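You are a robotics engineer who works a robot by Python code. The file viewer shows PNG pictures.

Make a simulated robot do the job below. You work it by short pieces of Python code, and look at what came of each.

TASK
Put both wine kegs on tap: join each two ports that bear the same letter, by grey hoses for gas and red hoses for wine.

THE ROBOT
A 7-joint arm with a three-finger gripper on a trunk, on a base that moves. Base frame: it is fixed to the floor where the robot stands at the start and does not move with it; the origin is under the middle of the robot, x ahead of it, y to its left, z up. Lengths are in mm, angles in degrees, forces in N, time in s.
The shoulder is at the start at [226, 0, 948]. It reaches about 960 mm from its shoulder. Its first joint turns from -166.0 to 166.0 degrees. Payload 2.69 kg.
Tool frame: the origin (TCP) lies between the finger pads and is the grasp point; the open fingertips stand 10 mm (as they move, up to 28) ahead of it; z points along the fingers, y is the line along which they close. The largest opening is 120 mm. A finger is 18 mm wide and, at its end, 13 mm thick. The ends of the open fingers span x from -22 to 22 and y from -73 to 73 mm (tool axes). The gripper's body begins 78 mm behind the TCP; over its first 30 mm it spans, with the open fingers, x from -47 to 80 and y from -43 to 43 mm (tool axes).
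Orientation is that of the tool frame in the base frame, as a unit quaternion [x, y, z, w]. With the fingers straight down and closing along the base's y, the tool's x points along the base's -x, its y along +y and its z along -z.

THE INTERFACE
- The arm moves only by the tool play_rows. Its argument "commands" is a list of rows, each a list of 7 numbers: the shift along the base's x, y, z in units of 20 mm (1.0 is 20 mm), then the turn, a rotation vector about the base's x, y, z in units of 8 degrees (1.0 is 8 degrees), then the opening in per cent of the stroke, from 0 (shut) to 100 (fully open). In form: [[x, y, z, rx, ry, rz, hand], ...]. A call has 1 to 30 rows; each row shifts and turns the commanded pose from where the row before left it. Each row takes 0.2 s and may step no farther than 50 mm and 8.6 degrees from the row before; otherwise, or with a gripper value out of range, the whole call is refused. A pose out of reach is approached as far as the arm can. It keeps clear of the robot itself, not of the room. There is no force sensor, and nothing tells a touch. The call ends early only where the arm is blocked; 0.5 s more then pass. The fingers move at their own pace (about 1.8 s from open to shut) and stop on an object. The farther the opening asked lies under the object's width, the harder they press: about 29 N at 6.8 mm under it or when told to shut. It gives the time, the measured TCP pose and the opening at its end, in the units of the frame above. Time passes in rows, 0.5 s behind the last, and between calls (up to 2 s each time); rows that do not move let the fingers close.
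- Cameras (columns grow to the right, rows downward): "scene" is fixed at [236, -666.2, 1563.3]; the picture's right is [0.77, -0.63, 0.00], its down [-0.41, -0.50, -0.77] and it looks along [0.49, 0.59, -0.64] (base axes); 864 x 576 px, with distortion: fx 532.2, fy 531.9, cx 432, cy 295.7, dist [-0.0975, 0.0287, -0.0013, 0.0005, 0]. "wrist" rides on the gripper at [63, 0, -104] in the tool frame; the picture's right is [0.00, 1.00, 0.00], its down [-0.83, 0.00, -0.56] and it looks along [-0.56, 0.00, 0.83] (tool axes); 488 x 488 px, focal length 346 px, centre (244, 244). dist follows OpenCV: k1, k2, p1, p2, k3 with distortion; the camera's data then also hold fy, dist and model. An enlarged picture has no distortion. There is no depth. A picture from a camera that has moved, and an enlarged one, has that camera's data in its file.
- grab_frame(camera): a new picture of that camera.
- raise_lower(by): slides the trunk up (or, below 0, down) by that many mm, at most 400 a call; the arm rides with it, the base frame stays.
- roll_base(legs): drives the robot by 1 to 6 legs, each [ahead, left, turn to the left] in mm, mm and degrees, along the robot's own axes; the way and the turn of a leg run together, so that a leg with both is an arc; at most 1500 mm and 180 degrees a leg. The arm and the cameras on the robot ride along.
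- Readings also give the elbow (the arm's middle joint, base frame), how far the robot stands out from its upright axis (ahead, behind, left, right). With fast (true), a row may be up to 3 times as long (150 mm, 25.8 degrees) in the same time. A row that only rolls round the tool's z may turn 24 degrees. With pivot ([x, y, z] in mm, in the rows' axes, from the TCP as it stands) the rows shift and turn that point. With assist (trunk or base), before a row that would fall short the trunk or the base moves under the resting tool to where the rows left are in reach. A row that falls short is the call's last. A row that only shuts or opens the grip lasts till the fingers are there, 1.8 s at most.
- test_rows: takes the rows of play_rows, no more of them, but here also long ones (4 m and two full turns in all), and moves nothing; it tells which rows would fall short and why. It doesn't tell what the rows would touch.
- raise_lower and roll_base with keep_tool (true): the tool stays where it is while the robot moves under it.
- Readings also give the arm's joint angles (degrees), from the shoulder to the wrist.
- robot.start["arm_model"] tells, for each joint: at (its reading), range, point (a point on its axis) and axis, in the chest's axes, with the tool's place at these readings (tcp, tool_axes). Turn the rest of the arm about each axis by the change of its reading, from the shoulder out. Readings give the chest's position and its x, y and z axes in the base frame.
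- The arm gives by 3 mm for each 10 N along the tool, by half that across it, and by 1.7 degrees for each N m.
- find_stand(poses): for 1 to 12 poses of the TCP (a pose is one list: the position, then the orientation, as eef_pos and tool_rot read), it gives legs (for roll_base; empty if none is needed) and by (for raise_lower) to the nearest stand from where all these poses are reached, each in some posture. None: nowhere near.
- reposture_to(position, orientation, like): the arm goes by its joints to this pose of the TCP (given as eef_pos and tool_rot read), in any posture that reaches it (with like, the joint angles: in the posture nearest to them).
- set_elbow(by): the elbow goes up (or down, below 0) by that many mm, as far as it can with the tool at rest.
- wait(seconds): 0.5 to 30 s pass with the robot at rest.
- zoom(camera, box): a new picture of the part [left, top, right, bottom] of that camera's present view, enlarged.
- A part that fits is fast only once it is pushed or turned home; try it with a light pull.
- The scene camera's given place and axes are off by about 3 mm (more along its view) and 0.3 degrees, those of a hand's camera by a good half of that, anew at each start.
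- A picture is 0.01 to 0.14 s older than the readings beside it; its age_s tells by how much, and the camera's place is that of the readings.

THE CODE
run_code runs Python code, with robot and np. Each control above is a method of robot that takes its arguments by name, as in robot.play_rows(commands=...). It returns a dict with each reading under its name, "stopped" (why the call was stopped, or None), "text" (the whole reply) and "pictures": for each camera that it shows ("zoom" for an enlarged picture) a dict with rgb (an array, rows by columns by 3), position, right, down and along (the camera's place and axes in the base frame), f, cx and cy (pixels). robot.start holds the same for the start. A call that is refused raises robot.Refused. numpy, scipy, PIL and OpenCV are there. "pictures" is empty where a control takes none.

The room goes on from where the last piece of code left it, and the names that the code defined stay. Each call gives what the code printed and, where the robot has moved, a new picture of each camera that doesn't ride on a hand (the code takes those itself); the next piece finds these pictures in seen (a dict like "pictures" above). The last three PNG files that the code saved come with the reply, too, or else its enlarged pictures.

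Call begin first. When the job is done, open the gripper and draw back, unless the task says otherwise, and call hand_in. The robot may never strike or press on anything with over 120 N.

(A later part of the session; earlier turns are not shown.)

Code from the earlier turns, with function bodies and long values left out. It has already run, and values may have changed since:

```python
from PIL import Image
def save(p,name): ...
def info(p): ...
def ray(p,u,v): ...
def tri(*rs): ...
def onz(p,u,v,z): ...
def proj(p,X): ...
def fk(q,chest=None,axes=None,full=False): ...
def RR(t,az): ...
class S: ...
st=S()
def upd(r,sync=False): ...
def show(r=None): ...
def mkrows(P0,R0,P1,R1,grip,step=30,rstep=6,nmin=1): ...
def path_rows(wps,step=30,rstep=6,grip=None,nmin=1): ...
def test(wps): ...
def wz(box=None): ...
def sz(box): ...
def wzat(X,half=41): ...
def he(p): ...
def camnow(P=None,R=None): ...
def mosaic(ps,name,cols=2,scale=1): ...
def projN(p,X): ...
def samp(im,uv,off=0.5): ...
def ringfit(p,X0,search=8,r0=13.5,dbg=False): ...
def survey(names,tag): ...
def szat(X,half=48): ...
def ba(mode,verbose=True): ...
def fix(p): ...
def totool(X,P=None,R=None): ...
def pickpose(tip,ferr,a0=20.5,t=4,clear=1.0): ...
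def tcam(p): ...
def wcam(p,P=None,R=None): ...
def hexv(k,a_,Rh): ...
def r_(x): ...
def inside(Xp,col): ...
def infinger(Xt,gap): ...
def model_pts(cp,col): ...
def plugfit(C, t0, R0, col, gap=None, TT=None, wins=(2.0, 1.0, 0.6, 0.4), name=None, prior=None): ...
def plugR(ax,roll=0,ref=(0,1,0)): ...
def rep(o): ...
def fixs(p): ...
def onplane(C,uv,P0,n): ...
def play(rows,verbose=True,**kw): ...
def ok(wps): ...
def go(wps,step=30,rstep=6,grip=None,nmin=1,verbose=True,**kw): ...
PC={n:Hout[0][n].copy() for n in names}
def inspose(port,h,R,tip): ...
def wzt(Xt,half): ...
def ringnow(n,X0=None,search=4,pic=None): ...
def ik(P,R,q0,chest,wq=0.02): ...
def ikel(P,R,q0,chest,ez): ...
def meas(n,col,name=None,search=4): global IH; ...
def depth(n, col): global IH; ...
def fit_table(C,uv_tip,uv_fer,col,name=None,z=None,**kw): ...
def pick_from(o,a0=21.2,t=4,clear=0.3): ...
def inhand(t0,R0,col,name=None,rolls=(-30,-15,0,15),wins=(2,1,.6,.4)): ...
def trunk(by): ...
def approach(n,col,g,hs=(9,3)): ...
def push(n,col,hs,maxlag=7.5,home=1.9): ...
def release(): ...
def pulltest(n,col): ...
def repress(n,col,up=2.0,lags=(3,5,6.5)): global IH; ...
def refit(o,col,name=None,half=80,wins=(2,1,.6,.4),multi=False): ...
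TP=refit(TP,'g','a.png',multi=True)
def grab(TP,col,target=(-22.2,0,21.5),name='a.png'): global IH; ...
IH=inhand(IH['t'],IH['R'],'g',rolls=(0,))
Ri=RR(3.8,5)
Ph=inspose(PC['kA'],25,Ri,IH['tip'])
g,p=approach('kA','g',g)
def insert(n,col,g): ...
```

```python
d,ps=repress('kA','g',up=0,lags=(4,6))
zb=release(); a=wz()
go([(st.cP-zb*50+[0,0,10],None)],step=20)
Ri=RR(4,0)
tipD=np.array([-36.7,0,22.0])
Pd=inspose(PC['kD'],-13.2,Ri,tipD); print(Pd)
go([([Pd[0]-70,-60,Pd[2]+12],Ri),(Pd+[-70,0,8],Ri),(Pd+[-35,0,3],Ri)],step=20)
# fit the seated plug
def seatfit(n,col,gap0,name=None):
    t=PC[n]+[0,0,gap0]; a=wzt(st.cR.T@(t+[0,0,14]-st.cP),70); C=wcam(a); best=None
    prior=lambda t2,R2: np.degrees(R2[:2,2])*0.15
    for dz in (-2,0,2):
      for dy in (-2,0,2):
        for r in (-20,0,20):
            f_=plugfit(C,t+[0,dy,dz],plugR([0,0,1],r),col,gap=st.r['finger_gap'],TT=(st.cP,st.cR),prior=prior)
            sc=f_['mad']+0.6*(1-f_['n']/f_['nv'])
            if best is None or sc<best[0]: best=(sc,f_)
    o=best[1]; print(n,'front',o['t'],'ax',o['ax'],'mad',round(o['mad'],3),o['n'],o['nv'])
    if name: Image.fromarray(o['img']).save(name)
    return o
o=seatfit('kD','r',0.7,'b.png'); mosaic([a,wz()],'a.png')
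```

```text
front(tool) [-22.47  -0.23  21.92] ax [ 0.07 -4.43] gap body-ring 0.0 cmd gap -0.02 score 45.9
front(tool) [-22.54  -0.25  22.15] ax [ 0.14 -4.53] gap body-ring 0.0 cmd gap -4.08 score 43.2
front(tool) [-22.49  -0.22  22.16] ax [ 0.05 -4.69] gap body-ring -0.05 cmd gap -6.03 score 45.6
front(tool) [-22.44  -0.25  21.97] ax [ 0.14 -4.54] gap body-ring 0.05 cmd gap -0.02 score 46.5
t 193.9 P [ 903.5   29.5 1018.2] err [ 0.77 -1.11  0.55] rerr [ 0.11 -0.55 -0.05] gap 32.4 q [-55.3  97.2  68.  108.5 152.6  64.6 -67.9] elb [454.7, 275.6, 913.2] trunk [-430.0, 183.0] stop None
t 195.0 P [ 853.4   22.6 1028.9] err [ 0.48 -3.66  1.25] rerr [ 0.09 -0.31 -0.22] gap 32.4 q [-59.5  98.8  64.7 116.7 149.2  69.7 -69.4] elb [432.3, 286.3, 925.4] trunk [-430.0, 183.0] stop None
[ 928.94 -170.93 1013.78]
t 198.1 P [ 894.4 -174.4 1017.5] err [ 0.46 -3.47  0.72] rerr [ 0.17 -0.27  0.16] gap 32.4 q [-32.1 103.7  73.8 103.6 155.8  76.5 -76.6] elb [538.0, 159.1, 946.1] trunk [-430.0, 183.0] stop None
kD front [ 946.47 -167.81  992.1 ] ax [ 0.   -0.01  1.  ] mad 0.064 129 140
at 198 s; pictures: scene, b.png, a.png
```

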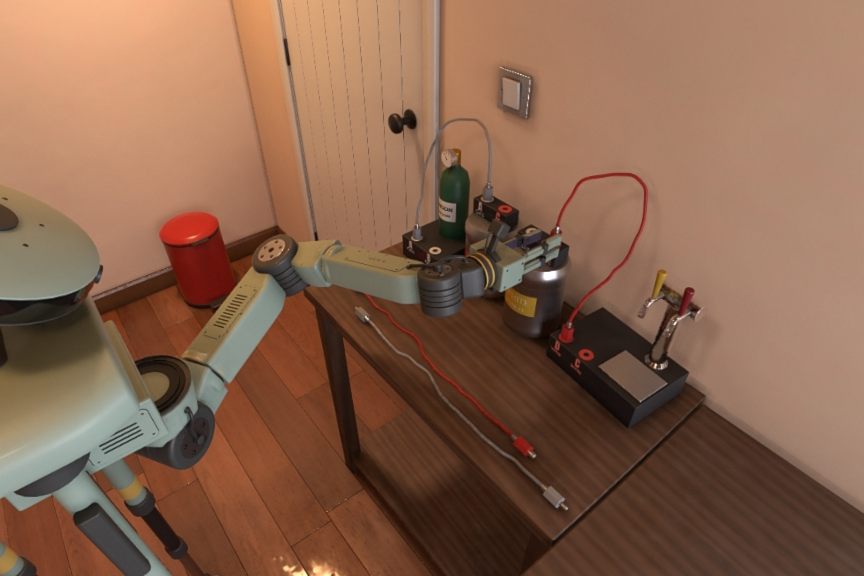

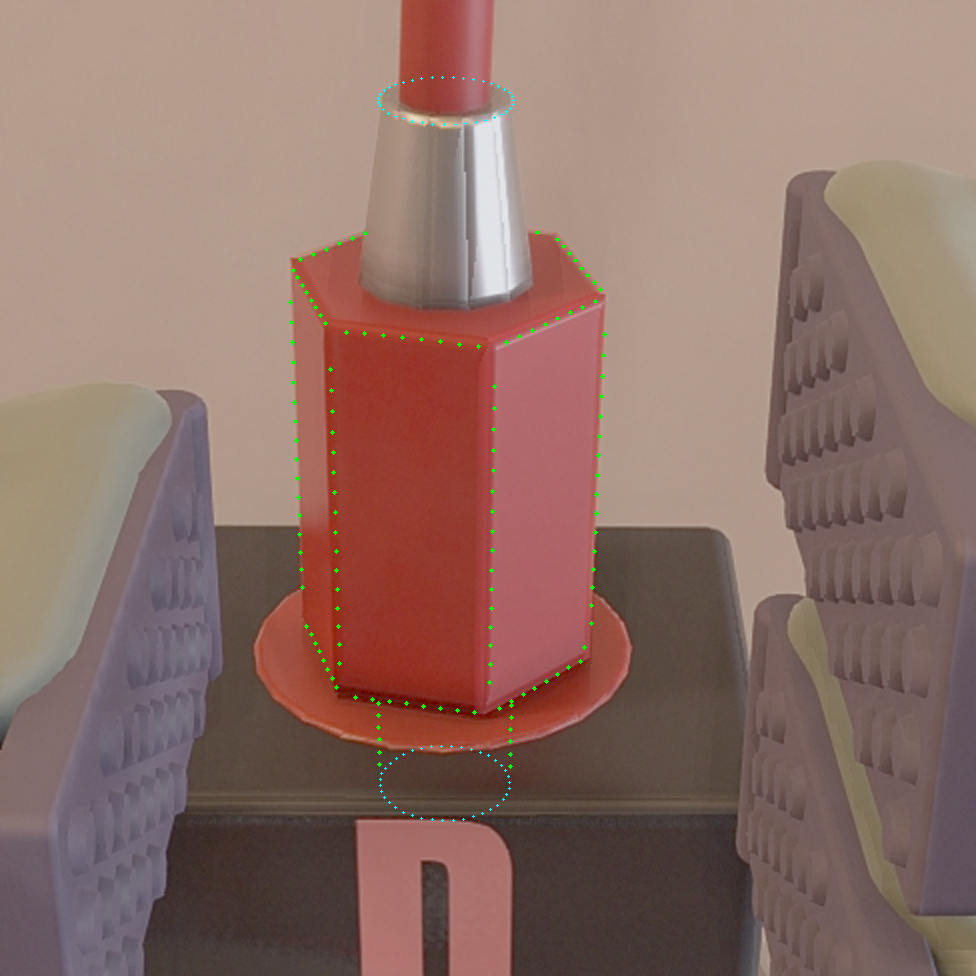

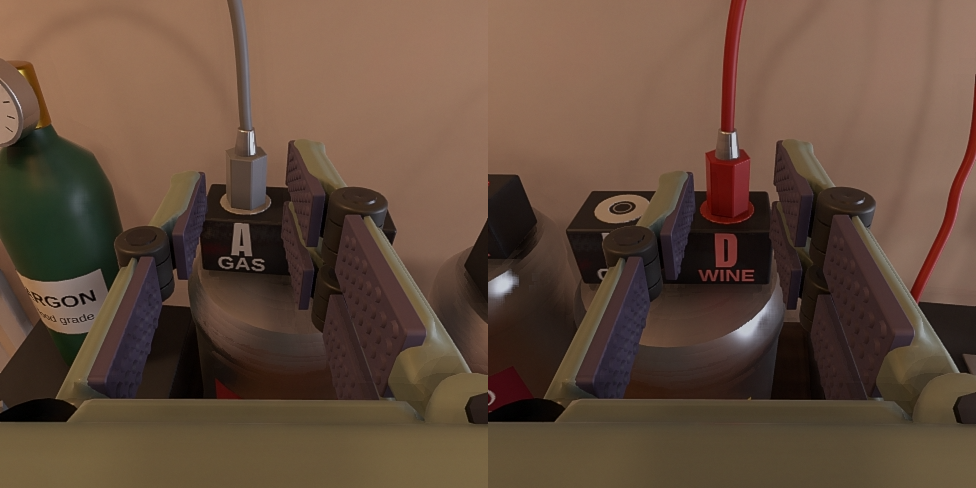

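```python
def regrip_seated(n,col,o,target=np.array([-23.2,-0.2,20.0])):
    global IH
    P1=o['t']-st.cR@target; zb=st.cR[:,2].copy(); zb[2]=0
    go([(P1-zb*30+[0,0,2],None),(P1+[0,0,1.5],None)],step=8,verbose=False)
    IH=inhand(st.cR.T@(o['t']-st.cP),st.cR.T@o['R'],col,rolls=(0,))
    for it in range(2):
        d=st.cR@(IH['t']-target)
        if np.linalg.norm(d)<0.6: break
        go([(st.cP+d,None)],step=3,verbose=False); IH=inhand(target,IH['R'],col,rolls=(0,))
    assert IH['t'][0]<-22.3 and abs(IH['t'][1])<1.2
    play([[0,0,0,0,0,0,0]])
    fw=st.cP+st.cR@IH['t']; PC[n][:2]=fw[:2]
regrip_seated('kD','r',o)
d,ps=repress('kD','r',up=0,lags=(3.5,5,6.5)); mosaic(ps,'a.png')
```

```text
front [-24.88  -0.67  19.64] tip [-38.85  -0.79  20.63] ax deg (y,z) [ 0.5  -4.08] roll 165.7 n 135 136 mad 0.056
front [-23.72  -0.13  20.28] tip [-37.68  -0.24  21.28] ax deg (y,z) [ 0.44 -4.1 ] roll 165.6 n 134 136 mad 0.042
t 200.9 P [ 928.5 -170.  1017.9] err [ 0.84 -2.46  1.42] rerr [ 0.16 -0.44 -0.01] gap 21.5 q [-30.2 102.9  74.6  97.1 156.6  71.9 -74.7] elb [545.7, 148.3, 937.5] trunk [-430.0, 183.0] stop None
front(tool) [-23.83  -0.23  20.42] ax [ 0.5 -4. ] gap body-ring 0.65 cmd gap 2.45 score 58.0
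front(tool) [-23.72  -0.26  20.23] ax [ 0.57 -4.01] gap body-ring 0.35 cmd gap -2.73 score 58.9
front(tool) [-23.71  -0.24  20.24] ax [ 0.51 -4.04] gap body-ring 0.35 cmd gap -4.52 score 56.4
front(tool) [-23.78  -0.29  20.67] ax [ 0.64 -4.43] gap body-ring -0.15 cmd gap -6.12 score 57.5
front(tool) [-23.76  -0.3   20.58] ax [ 0.66 -4.38] gap body-ring 0.0 cmd gap -0.09 score 56.9
at 203 s; pictures: scene, a.png
```

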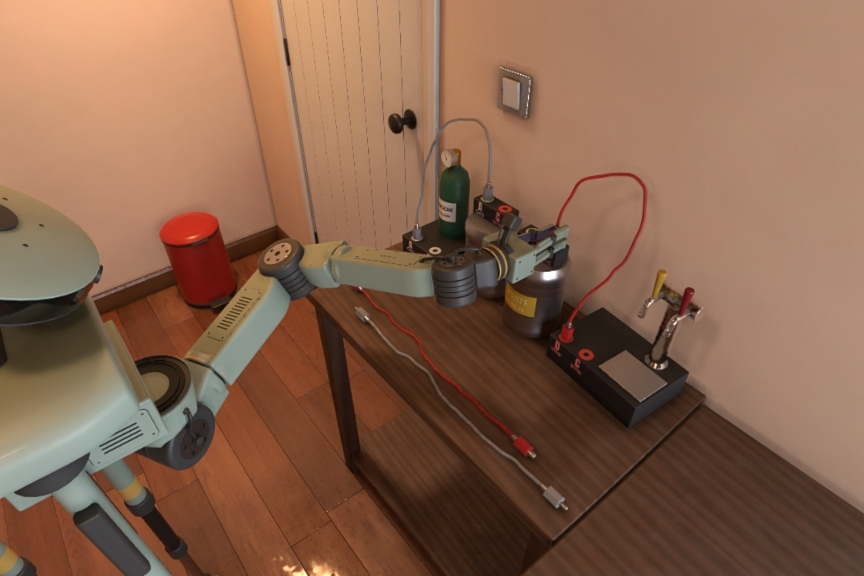

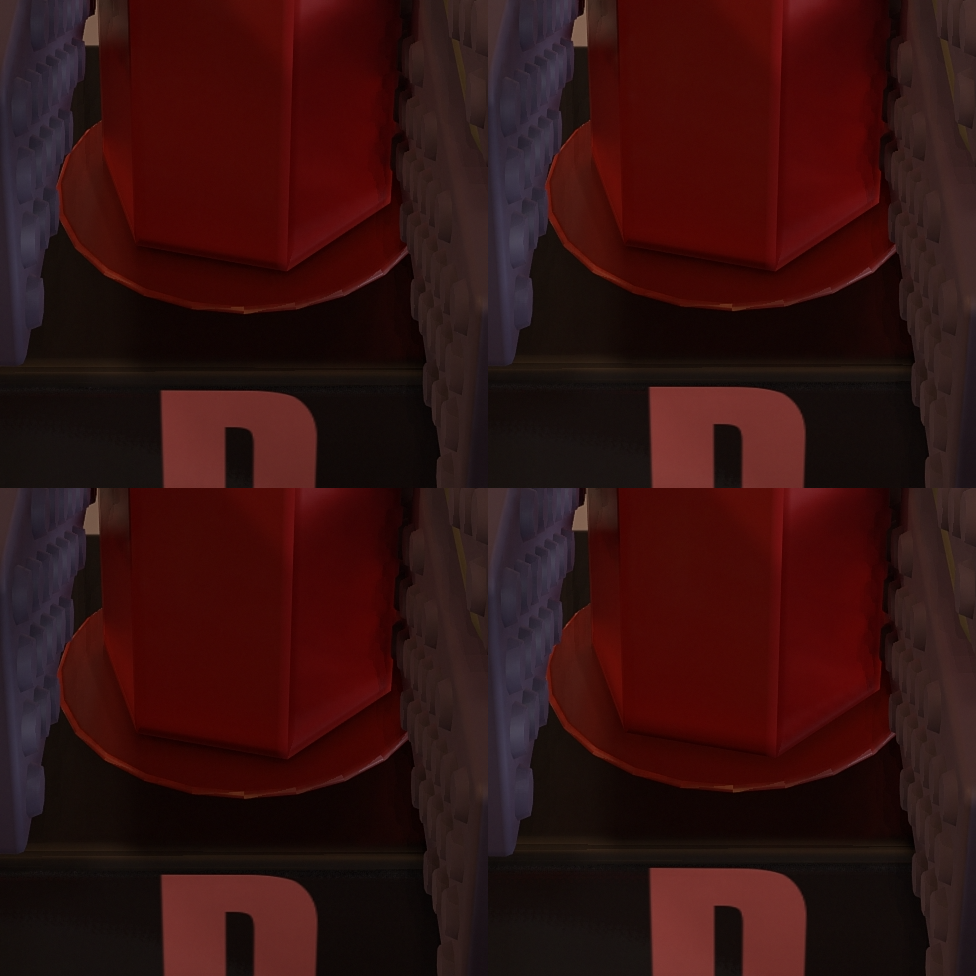

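```python
zb=release()
go([(st.cP-zb*80+[0,0,10],RR(15,10))],step=25)
trunk(130)
Ri=RR(4,20); zb=np.array([np.cos(np.radians(20)),np.sin(np.radians(20)),0])
PC['tD']=PC['tD']+[0,2,0]
Pd=inspose(PC['tD'],-12.7,Ri,tipD); print(Pd)
go([(Pd-zb*90+[0,0,100],RR(15,20)),(Pd-zb*70+[0,0,15],Ri),(Pd-zb*40+[0,0,5],Ri)],step=20)
o=seatfit('tD','r',1.3,'b.png'); mosaic([wz()],'a.png',cols=1)
```

```text
t 205.4 P [ 884.2 -171.2 1021.7] err [ 1.54 -3.66  2.02] rerr [ 0.32 -0.35 -0.01] gap 32.5 q [-33.1 103.4  72.7 105.9 155.5  77.9 -76.2] elb [536.3, 165.6, 948.1] trunk [-430.0, 183.0] stop None
t 206.7 P [ 803.6 -171.5 1030.8] err [ 0.94 -3.96  1.12] rerr [ 0.42 -0.29 -0.15] gap 32.5 q [-29.2 109.9  66.8 109.3 140.1 100.5 -78.1] elb [534.2, 133.8, 988.8] trunk [-430.0, 183.0] stop None
t 209.2 P [ 803.6 -171.4 1030.9] err [ 0.94 -3.86  1.22] rerr [ 0.42 -0.29 -0.15] gap 32.5 q [-30.5 101.5  79.5 119.2 150.6 100.6 -88.9] elb [544.0, 144.9, 1058.3] trunk [-560.0, 53.0] stop None
t 209.6 P [ 803.7 -171.4 1031.2] err [ 1.04 -3.86  1.52] rerr [ 0.42 -0.29 -0.15] gap 32.5 q [-30.5 101.5  79.4 119.1 150.5 100.6 -88.8] elb [544.0, 144.9, 1058.3] trunk [-560.0, 53.0] stop None
[ 890.65 -268.99  863.36]
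t 213.2 P [ 854.6 -286.4  869.7] err [ 1.54 -3.73  1.34] rerr [ 0.33 -0.65  0.2 ] gap 32.5 q [   5.1  106.3  123.7   90.3  149.8  100.8 -123.7] elb [571.0, -58.7, 1063.0] trunk [-560.0, 53.0] stop None
tD front [ 904.68 -261.9   839.7 ] ax [ 0.03 -0.01  1.  ] mad 0.08 134 140
at 213 s; pictures: scene, b.png, a.png
```

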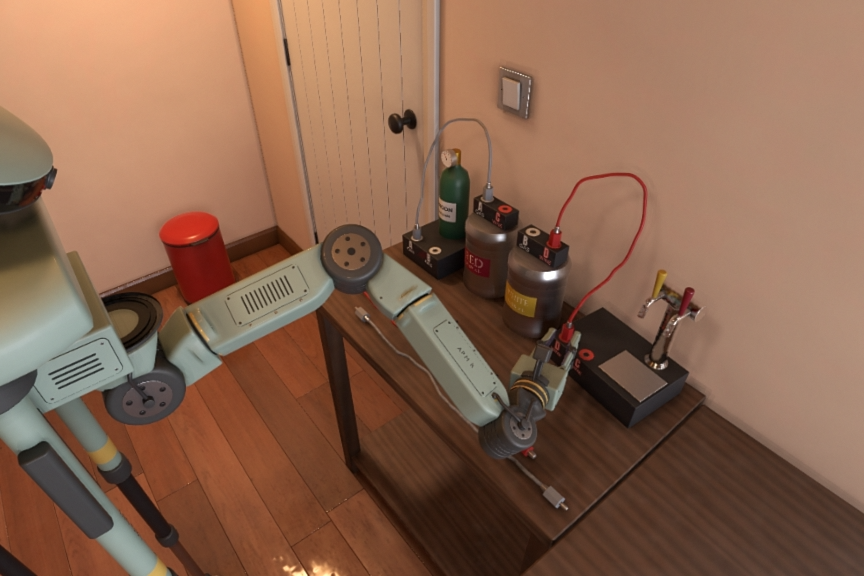

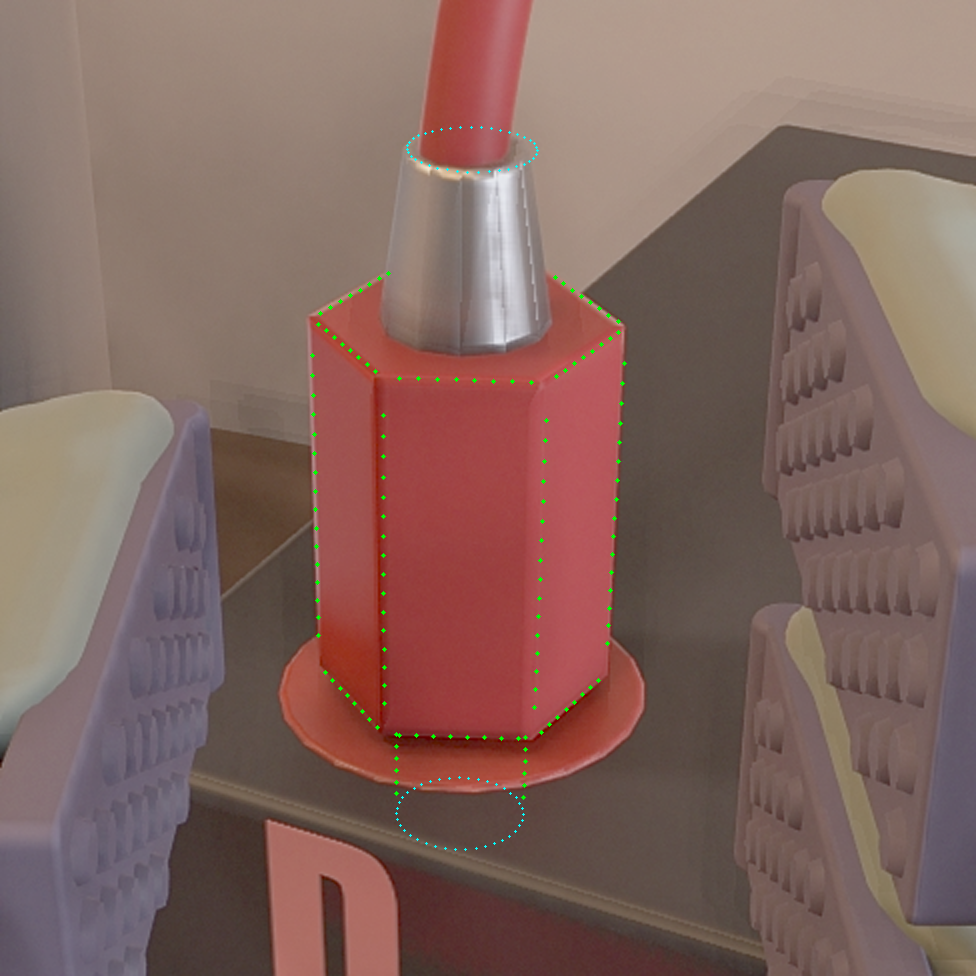

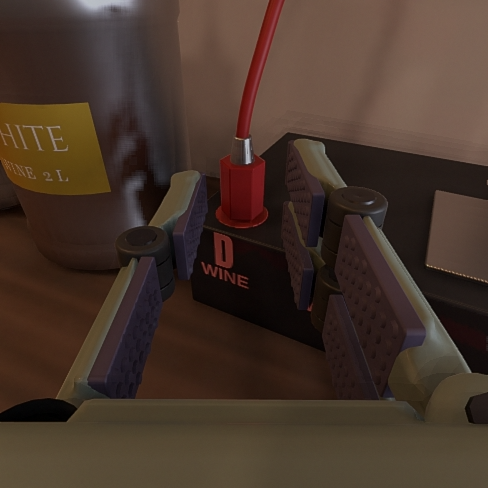

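```python
regrip_seated('tD','r',o,target=np.array([-23.6,-0.2,20.0]))
d,ps=repress('tD','r',up=0,lags=(4,5.5,6.7)); mosaic(ps,'a.png')
```

```text
front [-23.61   0.06  20.45] tip [-37.59  -0.01  21.17] ax deg (y,z) [ 0.32 -2.95] roll 117.2 n 132 136 mad 0.075
t 215.2 P [ 887.5 -270.5  867.5] err [-0.05 -2.16  1.37] rerr [ 0.22 -0.59 -0.37] gap 21.7 q [   3.4  105.6  124.6   86.5  151.6   95.7 -122.6] elb [575.9, -49.2, 1058.8] trunk [-560.0, 53.0] stop None
front(tool) [-23.77   0.    19.99] ax [-0.22 -3.22] gap body-ring 1.25 cmd gap 3.12 score 56.2
front(tool) [-23.72  -0.05  20.03] ax [ 0.03 -3.23] gap body-ring 1.15 cmd gap -2.7 score 57.7
front(tool) [-23.72  -0.14  20.02] ax [ 0.28 -3.16] gap body-ring 1.05 cmd gap -4.3 score 55.9
front(tool) [-23.86  -0.15  20.59] ax [ 0.34 -3.53] gap body-ring -0.1 cmd gap -5.78 score 53.4
front(tool) [-23.87  -0.17  20.59] ax [ 0.43 -3.5 ] gap body-ring -0.1 cmd gap -0.25 score 54.5
at 218 s; pictures: scene, a.png
```

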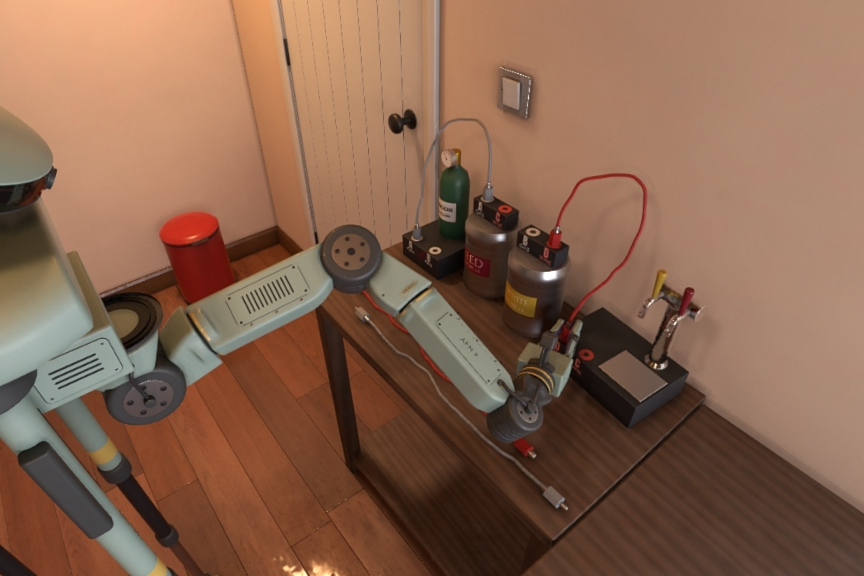

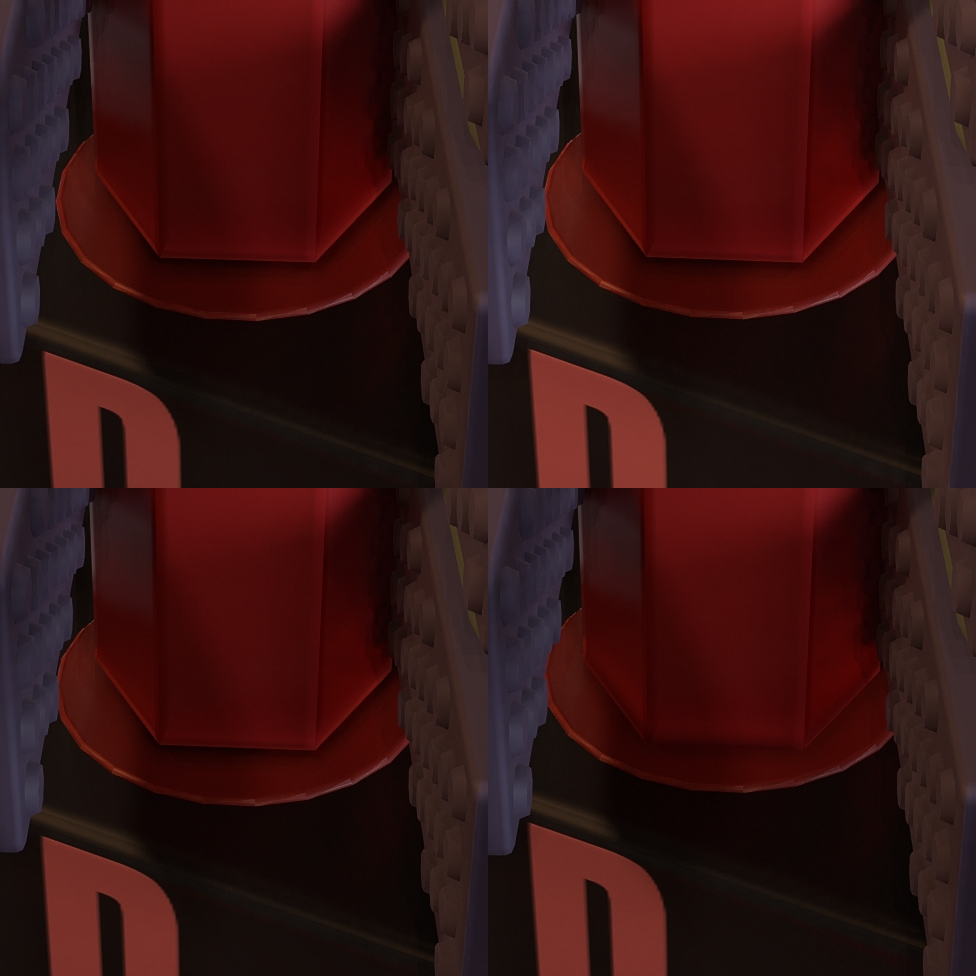

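```python
pulltest('tD','r')
zb=release()
go([(st.cP-zb*60+[0,0,90],RR(25,10))],step=25)
trunk(45)
go([([690,-340,960],RR(56,0))],step=30,rstep=7,grip=80)
X=np.array([688,-360,790.])
b=wzt(st.cR.T@(X-st.cP),70); T2=wcam(b); save(b,'a.png')
```

```text
front(tool) [-23.85  -0.16  20.56] ax [ 0.41 -3.52] gap body-ring -0.1 cmd gap -0.22 score 55.7
front(tool) [-23.81  -0.15  20.53] ax [ 0.37 -3.57] gap body-ring 0.05 cmd gap 1.95 score 53.3
depth pressed -0.1 pulled 0.05
t 222.6 P [ 846.5 -286.1  869. ] err [ 1.24 -2.37  0.09] rerr [ 0.3  -0.08 -0.38] gap 32.1 q [   4.7  106.6  123.2   92.1  149.4  101.5 -124. ] elb [571.8, -59.7, 1069.1] trunk [-560.0, 53.0] stop None
t 224.0 P [ 789.7 -308.7  959.4] err [ 0.82 -4.44  0.49] rerr [ 0.27 -0.47 -0.33] gap 32.1 q [  -8.1  113.4   97.3  104.2  132.    95.6 -106. ] elb [559.9, 10.0, 1121.5] trunk [-560.0, 53.0] stop None
t 225.2 P [ 790.7 -308.2  957.9] err [ 1.82 -3.94 -1.01] rerr [ 0.28 -0.57 -0.33] gap 32.1 q [  -7.1  109.6  101.1  105.2  136.1   95.7 -109.4] elb [566.4, 8.3, 1140.8] trunk [-605.0, 8.0] stop None
t 225.5 P [ 789.9 -307.1  959.3] err [ 1.02 -2.84  0.39] rerr [ 0.23 -0.64 -0.23] gap 32.1 q [  -7.1  109.7  101.   105.2  136.1   95.7 -109.4] elb [566.4, 8.3, 1140.8] trunk [-605.0, 8.0] stop None
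t 226.9 P [ 690.9 -342.6  960.6] err [ 0.9 -2.6  0.6] rerr [ 0.03 -0.44 -0.11] gap 95.6 q [ -9.1 106.8  83.6 105.4 106.5  95.3 -95.1] elb [570.8, 21.9, 1136.8] trunk [-605.0, 8.0] stop None
at 227 s; pictures: scene, a.png
```

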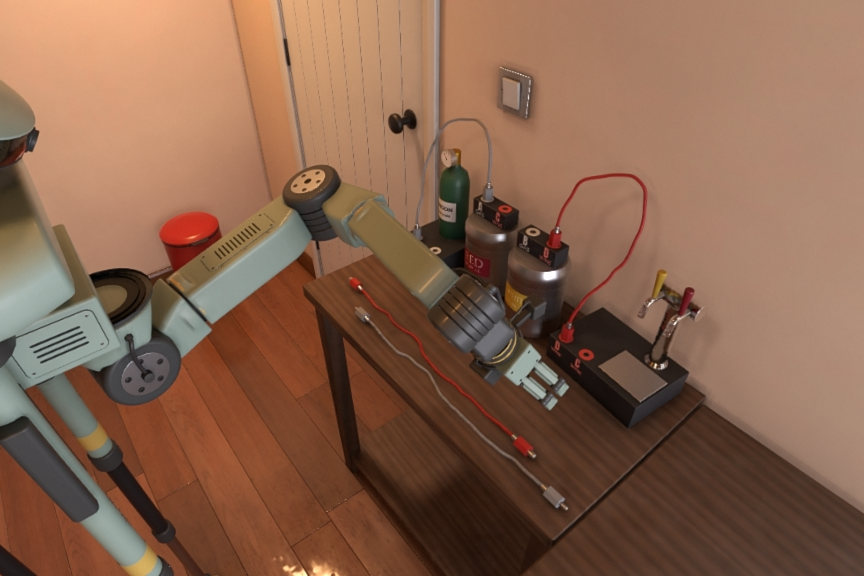

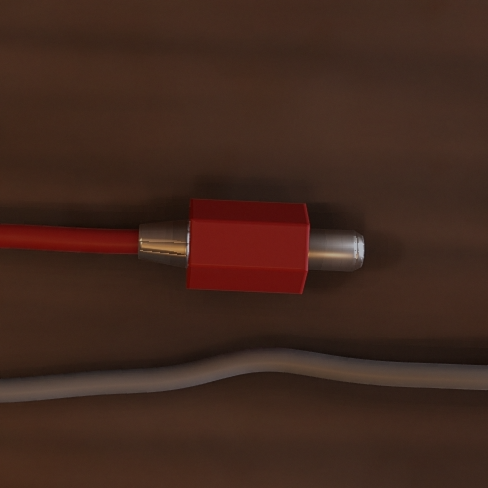

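```python
TP=fit_table(T2,(362,251),(138,243),'r')
Pk,Rk,u=pick_from(TP,a0=21.8)
go([([690,-335,940],RR(80,50)),(Pk+u*25+[0,0,60],Rk)],step=25,rstep=7,grip=23.5)
go([(Pk+u*25+[0,0,22],Rk)],step=12)
TP=refit(TP,'r','b.png',multi=True)
Pk,Rk,u=pick_from(TP,a0=21.8)
go([(Pk+u*25+[0,0,22],Rk),(Pk+u*25+[0,0,0.8],Rk)],step=8)
go([(Pk+[0,0,0.8],Rk)],step=4)
TP=refit(TP,'r','a.png',multi=True)
```

```text
len 54.137389167875895 front [ 686.9  -374.5   791.62] ax [ 0.04  1.   -0.01] az 87.85080579257296 vertex dir z -0.031379558979869826 mad 0.05216863497688831 149
t 230.2 P [ 691.1 -329.9  869. ] err [ 2.4  -3.57 -1.07] rerr [ 0.68 -0.01 -0.04] gap 28.0 q [ -10.3   98.1   87.4   88.    81.1   89.7 -165.9] elb [582.9, 29.4, 1081.1] trunk [-605.0, 8.0] stop None
t 231.3 P [ 689.8 -329.2  832.5] err [ 1.1  -2.87  0.43] rerr [ 0.68 -0.01 -0.2 ] gap 28.0 q [ -10.5   95.6   90.1   89.1   83.6   86.8 -166.2] elb [583.4, 29.9, 1065.6] trunk [-605.0, 8.0] stop None
front [ 687.51 -374.99  790.54] ax [0.05 1.   0.02] az 87.3 vz -0.01 | tool [-45.66   0.63  44.82] [ 0.5  -5.04] mad 0.052 136 136
t 232.6 P [ 691.2 -329.3  810.8] err [ 1.46 -2.46 -0.07] rerr [ 0.67 -0.04 -0.35] gap 28.0 q [ -10.3   94.1   91.7   89.    85.    85.2 -165.6] elb [584.4, 31.5, 1053.1] trunk [-605.0, 8.0] stop None
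t 234.3 P [ 689.8 -356.   810.4] err [ 1.22 -4.18 -0.47] rerr [ 0.76  0.04 -0.35] gap 28.0 q [  -6.4   94.1   91.9   85.5   84.9   85.3 -166. ] elb [585.4, 5.1, 1052.9] trunk [-605.0, 8.0] stop None
front [ 687.19 -374.05  790.51] ax [0.04 1.   0.03] az 87.5 vz 0.02 | tool [-20.8   -0.36  21.86] [-0.12 -5.46] mad 0.067 135 136
at 234 s; pictures: scene, b.png, a.png
```

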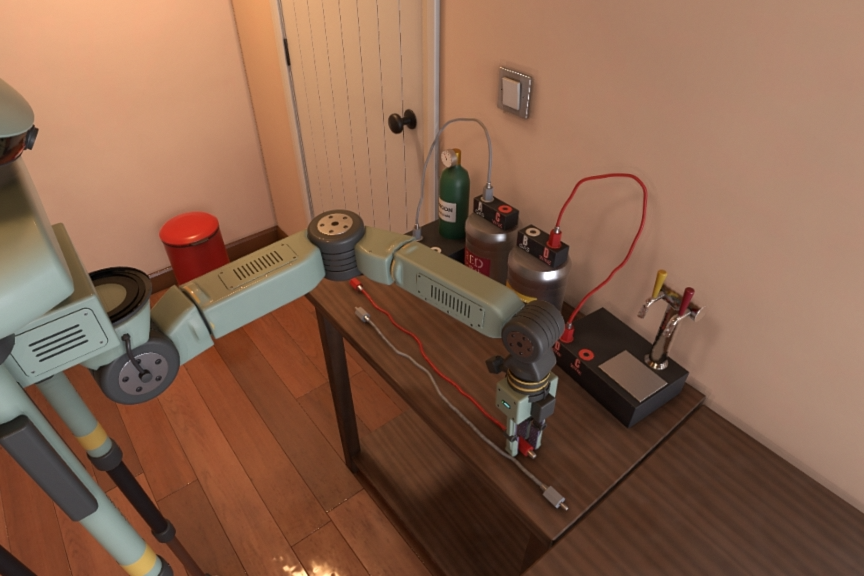

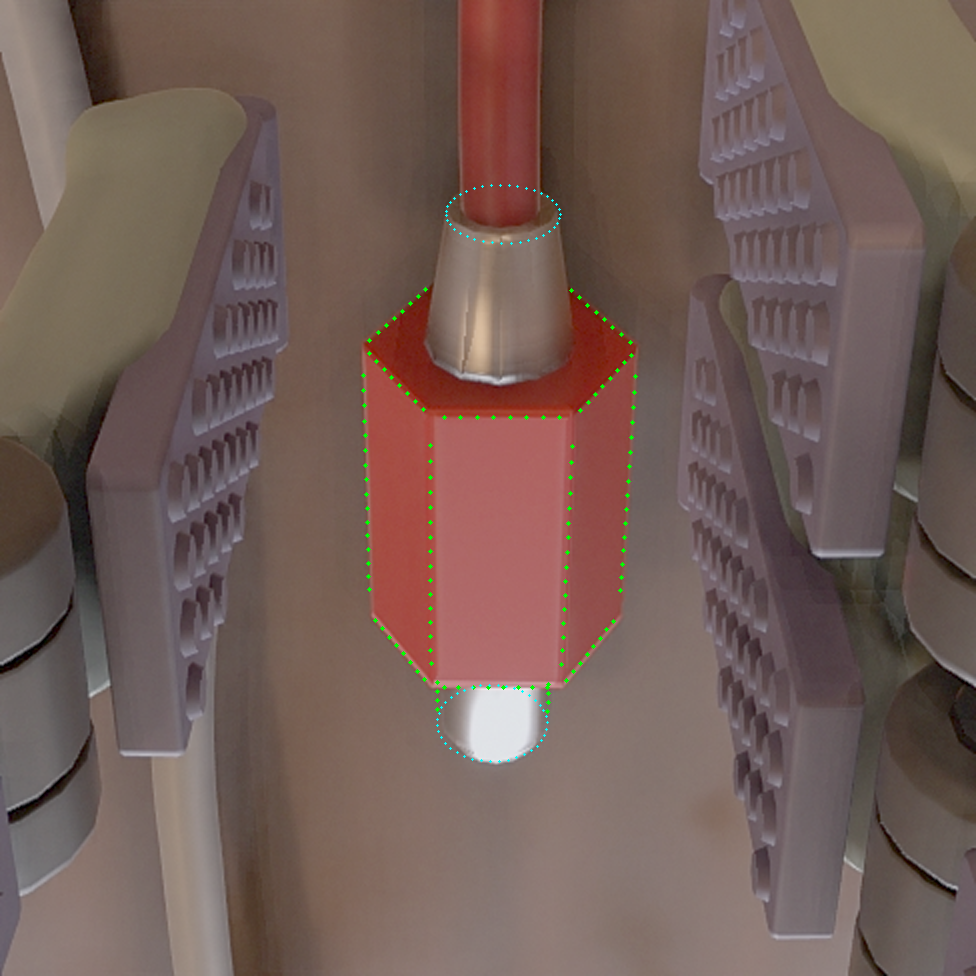

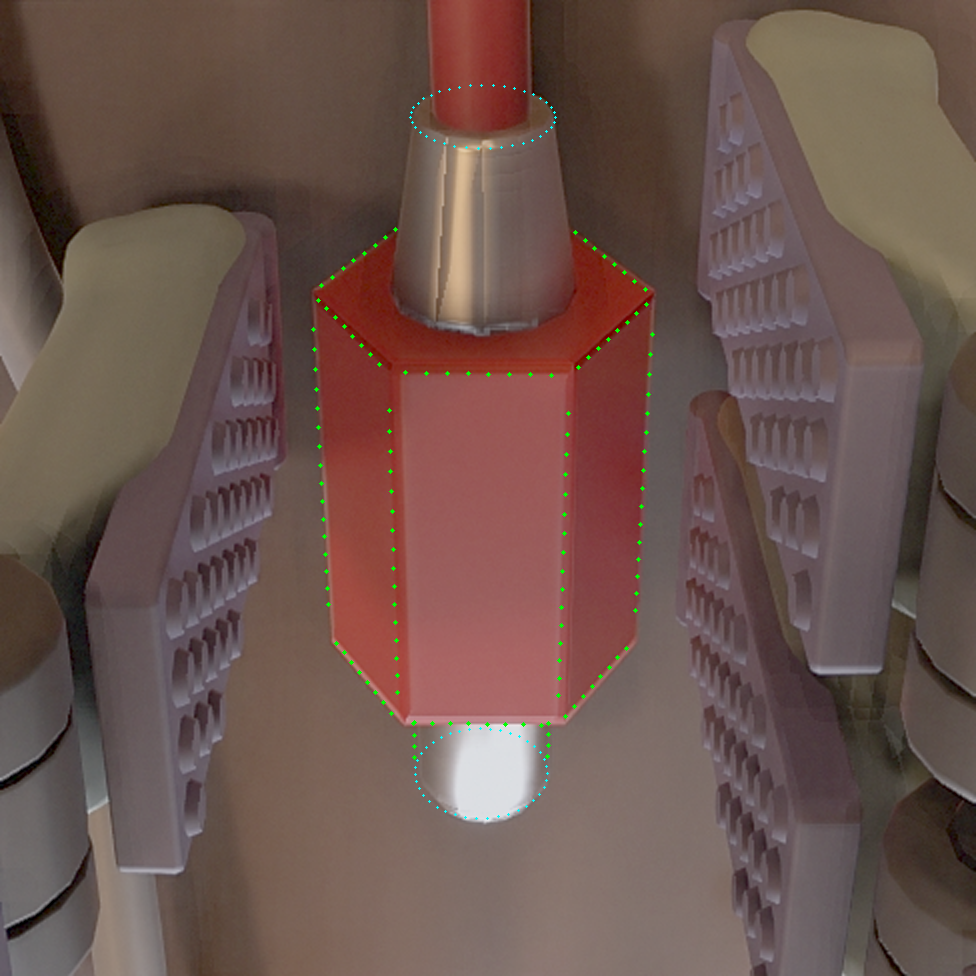

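```python
def trim_close(TP,col,target=(-22.6,0,21.7),name='a.png'):
    global IH
    for it in range(3):
        ft=st.cR.T@(TP['t']-st.cP); d=st.cR@(ft-np.array(target)); d[2]=np.clip(d[2],808.0-st.cP[2],3)
        if np.linalg.norm(d)<0.6 or it==2: break
        go([(st.cP+d,None)],step=3,verbose=False); print('moved',d); TP=refit(TP,col)
    play([[0,0,0,0,0,0,0]])
    IH=inhand(st.cR.T@(TP['t']-st.cP),st.cR.T@TP['R'],col,name,rolls=(0,),wins=(1.2,.8,.6,.4))
    assert abs(IH['t'][0]+22.5)<1.2 and 20<st.r['finger_gap']<23
trim_close(TP,'r')
go([(st.cP+[0,0,25],None)],step=10)
go([([715,-345,880],RR(80,55)),([760,-340,915],RR(50,30)),([810,-340,925],RR(20,20))],step=20,rstep=5)
IH=inhand(IH['t'],IH['R'],'r',rolls=(0,)); save(wz(),'b.png')
```

```text
moved [-0.28  1.8  -0.29]
front [ 687.82 -374.21  790.22] ax [0.04 1.   0.02] az 87.6 vz -0.02 | tool [-22.71   0.64  22.  ] [-0.23 -5.33] mad 0.068 132 136
moved [ 0.63 -0.16 -0.29]
front [ 687.63 -373.86  790.72] ax [0.04 1.   0.02] az 87.5 vz -0.02 | tool [-22.3   -0.2   21.18] [-0.15 -5.31] mad 0.088 134 136
t 236.1 P [ 689.5 -353.7  810.4] err [ 0.57 -3.52  0.11] rerr [ 0.67 -0.04 -0.35] gap 21.8 q [  -6.6   94.    92.    85.7   85.1   85.1 -166. ] elb [584.2, 7.5, 1054.3] trunk [-605.0, 8.0] stop None
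front [-22.34  -0.32  21.04] tip [-36.28  -0.39  22.32] ax deg (y,z) [ 0.27 -5.27] roll 1.3 n 125 125 mad 0.102
t 237.1 P [ 688.9 -353.6  836. ] err [-0.03 -3.42  0.71] rerr [ 0.67 -0.04 -0.35] gap 21.8 q [  -6.6   95.9   90.4   85.4   83.2   86.9 -165.9] elb [586.8, 4.8, 1066.6] trunk [-605.0, 8.0] stop None
t 242.2 P [ 811.4 -344.1  923.9] err [ 1.4 -4.1 -1.1] rerr [ 0.15 -0.55  0.  ] gap 21.7 q [  10.8  112.8  120.1   88.8  128.6   95.3 -121.3] elb [551.7, -95.3, 1152.3] trunk [-605.0, 8.0] stop None
front [-21.76  -0.09  19.61] tip [-35.75  -0.04  20.28] ax deg (y,z) [-0.21 -2.77] roll -0.4 n 119 120 mad 0.051
at 242 s; pictures: scene, a.png, b.png
```

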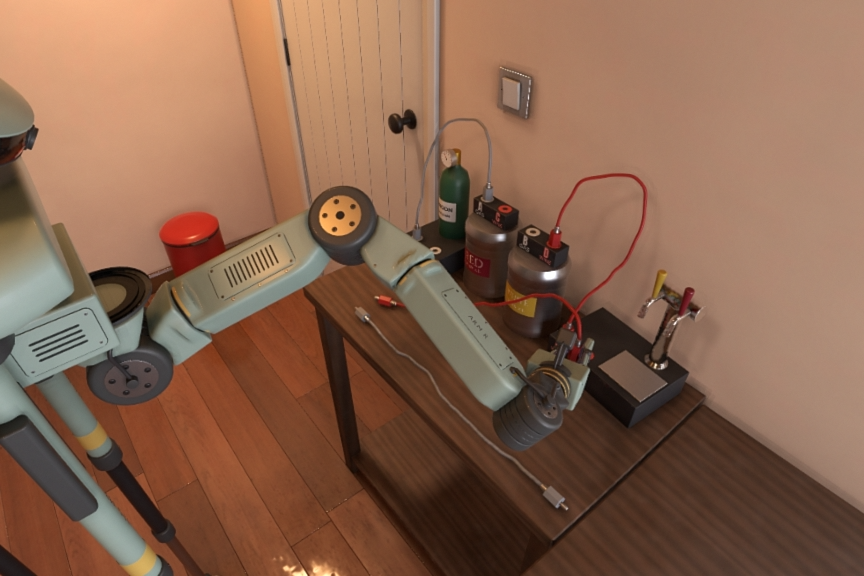

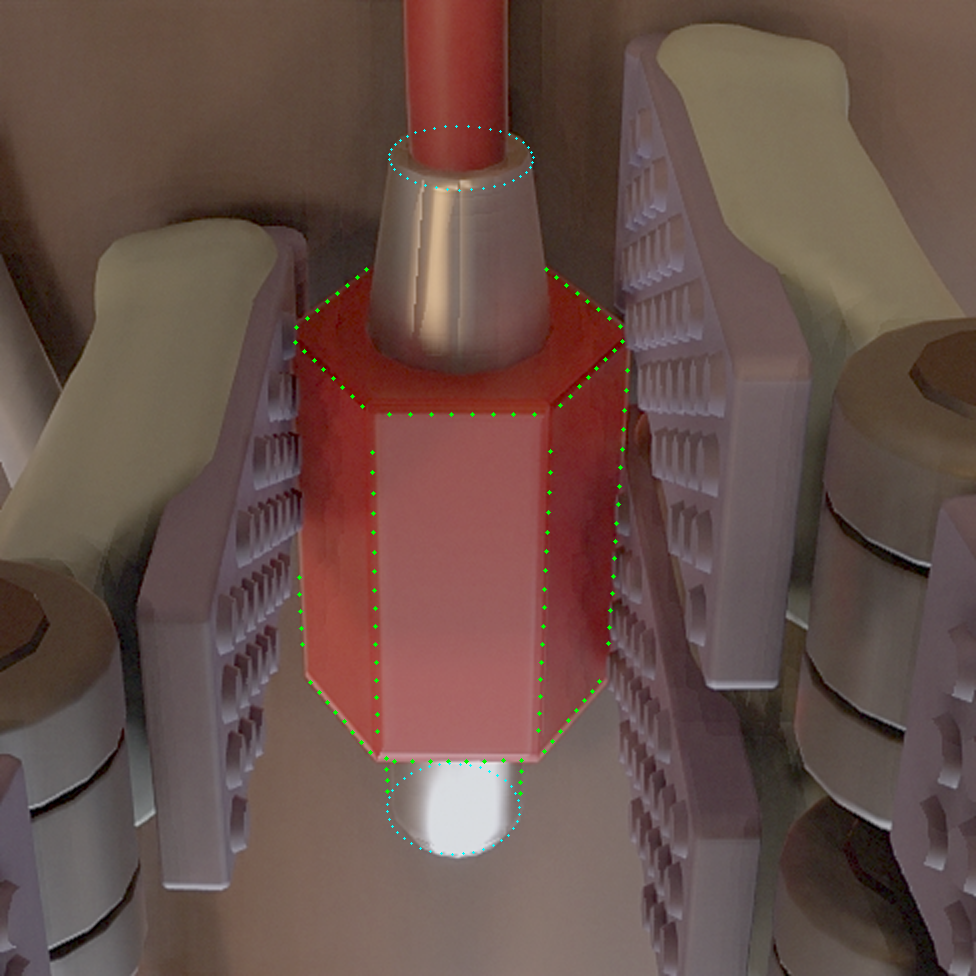

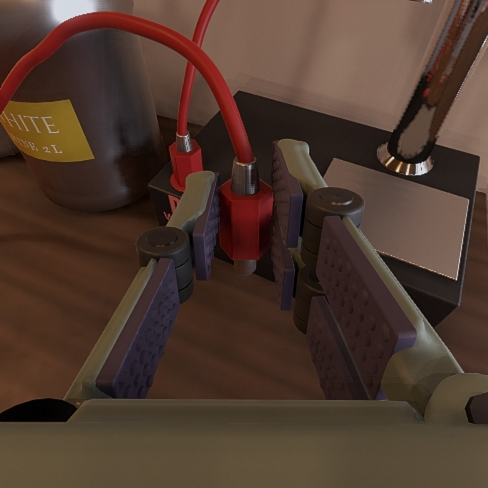

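```python
PC['tC']=PC['tD']+[-6.1,-54.4,0.2]; print(PC['tC'])
Ri=RR(3.6,20)
Ph=inspose(PC['tC'],25,Ri,IH['tip'])
go([(Ph+[-18,-6,15],RR(8,20)),(Ph,Ri)],step=12,rstep=4)
g,p,o=meas('tC','r',name='b.png',search=6)
mosaic([wz(),p],'a.png')
```

```text
[ 899.09 -316.39  839.98]
t 244.2 P [ 881.9 -328.2  901.5] err [-0.29 -5.62 -0.43] rerr [ 0.33 -0.17 -0.3 ] gap 21.7 q [  14.7  105.9  131.8   77.4  144.1   93.4 -124.6] elb [560.6, -114.4, 1106.4] trunk [-605.0, 8.0] stop None
tC on plane [ 899.99 -314.92  839.98] r 13.802 n 90 by size [ 900.62 -314.69  839.24]
front [-22.08  -0.05  20.65] tip [-36.05   0.02  21.54] ax deg (y,z) [-0.26 -3.66] roll -0.3 n 116 116 mad 0.066
tip world [ 900.27 -316.02  864.6 ] axis world [-0.15  0.22] tip-port [-0.35 -1.33 25.36]
at 244 s; pictures: scene, b.png, a.png
```

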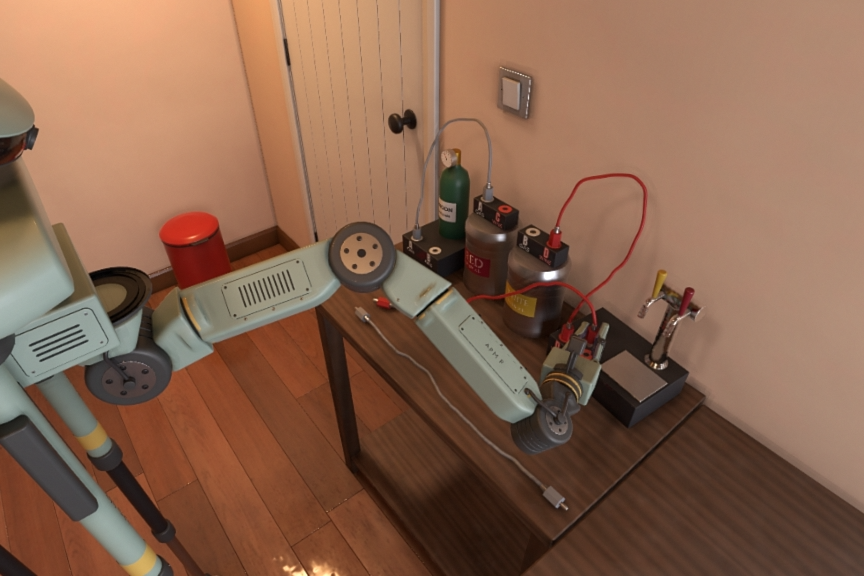

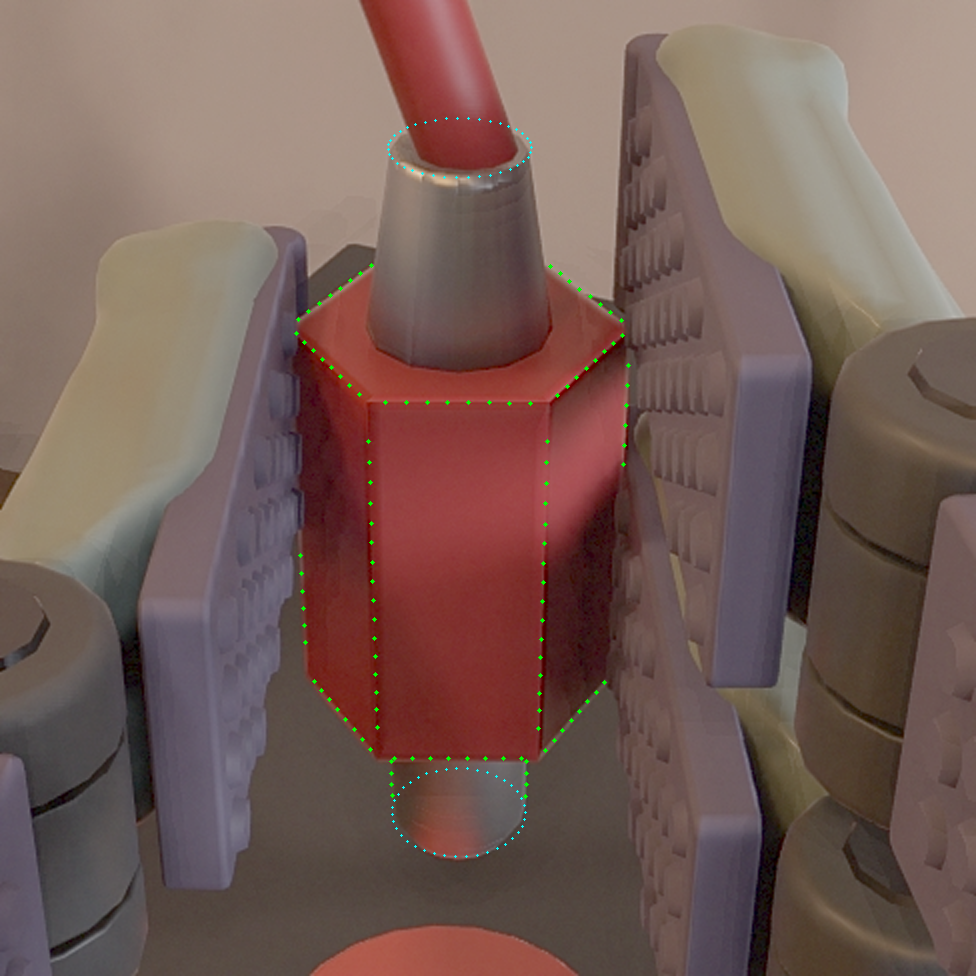

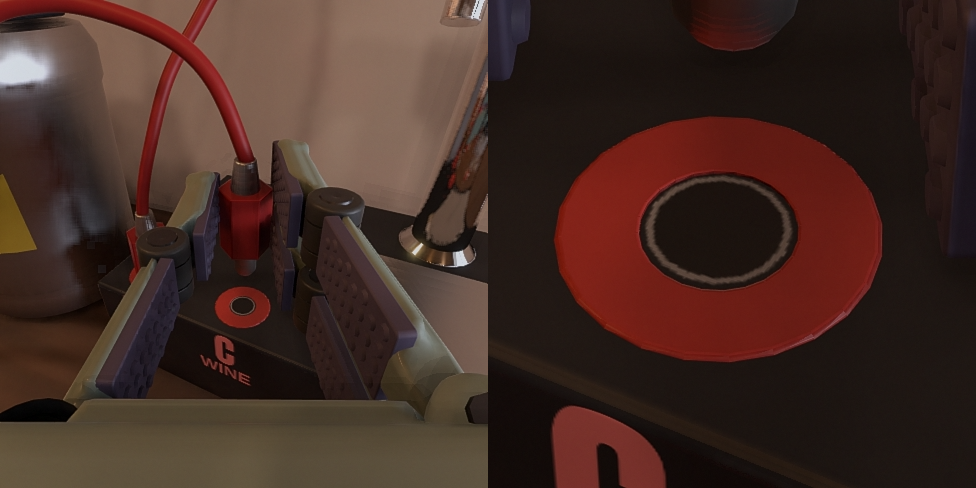

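```python
g,p=approach('tC','r',g)
e=(st.cP+st.cR@IH['tip']-g['Xs'])[:2]; print(e); assert np.linalg.norm(e)<1.3
d=insert('tC','r',g)
```

```text
tC on plane [ 899.64 -315.48  839.24] r 13.848 n 78 by size [ 899.89 -315.39  838.97]
front [-22.06  -0.05  20.6 ] tip [-36.03  -0.01  21.48] ax deg (y,z) [-0.16 -3.59] roll -0.3 n 115 115 mad 0.047
tip world [ 900.55 -314.68  848.26] axis world [-0.05  0.16] tip-port [0.65 0.71 9.29]
tC on plane [ 900.41 -315.18  838.97] r 13.936 n 64 by size [ 899.96 -315.34  839.41]
front [-22.    -0.07  20.33] tip [-35.97  -0.03  21.17] ax deg (y,z) [-0.16 -3.42] roll -0.1 n 115 115 mad 0.034
tip world [ 899.6  -315.47  842.05] axis world [0.11 0.21] tip-port [-0.36 -0.13  2.64]
[-0.36 -0.13]
front(tool) [-22.07  -0.23  20.38] ax [ 0.19 -3.25] gap body-ring 10.95 cmd gap 10.92 score 60.0
  h -3 lag -0.05 err [ 0.49 -5.05  0.3 ] q5 145.6
front(tool) [-22.08  -0.29  20.5 ] ax [ 0.29 -3.4 ] gap body-ring 7.55 cmd gap 6.9 score 60.0
  h -7 lag 0.55 err [ 0.29 -4.05  1.9 ] q5 145.8
front(tool) [-22.03  -0.33  20.37] ax [ 0.41 -3.36] gap body-ring 5.75 cmd gap 2.97 score 58.3
  h -11 lag 2.75 err [-0.11 -4.95  4.7 ] q5 146.1
front(tool) [-21.97  -0.36  20.14] ax [ 0.5  -3.12] gap body-ring 4.15 cmd gap 0.04 score 57.1
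  h -14 lag 4.15 err [-1.61 -2.75  5.3 ] q5 146.3
front(tool) [-21.91  -0.36  20.  ] ax [ 0.49 -3.06] gap body-ring 4.0 cmd gap -1.39 score 57.0
  h -15.5 lag 5.5 err [-1.61 -2.85  6.7 ] q5 146.3
front(tool) [-22.15  -0.43  20.78] ax [ 0.65 -3.34] gap body-ring 0.75 cmd gap -3.18 score 44.2
  h -17 lag 3.75 err [ 0.69 -3.75  5.  ] q5 146.4
front(tool) [-22.16  -0.41  20.82] ax [ 0.63 -3.36] gap body-ring 0.6 cmd gap -4.19 score 45.3
  h -18 lag 4.6 err [ 0.79 -3.75  5.7 ] q5 146.4
front(tool) [-22.15  -0.39  20.74] ax [ 0.57 -3.28] gap body-ring 0.2 cmd gap -5.18 score 44.0
  h -19 lag 5.2 err [ 0.69 -3.75  6.5 ] q5 146.5
front(tool) [-22.08  -0.4   20.62] ax [ 0.59 -3.31] gap body-ring 0.1 cmd gap -6.11 score 40.5
  h -20 lag 6.1 err [-0.01 -4.55  6.7 ] q5 146.6
front(tool) [-22.09  -0.4   20.57] ax [ 0.56 -3.24] gap body-ring 0.05 cmd gap -6.11 score 44.3
front(tool) [-22.15  -0.37  20.77] ax [ 0.59 -3.35] gap body-ring 0.4 cmd gap 1.98 score 44.4
depth pressed 0.05 pulled 0.4
at 256 s; pictures: scene, a.png
```

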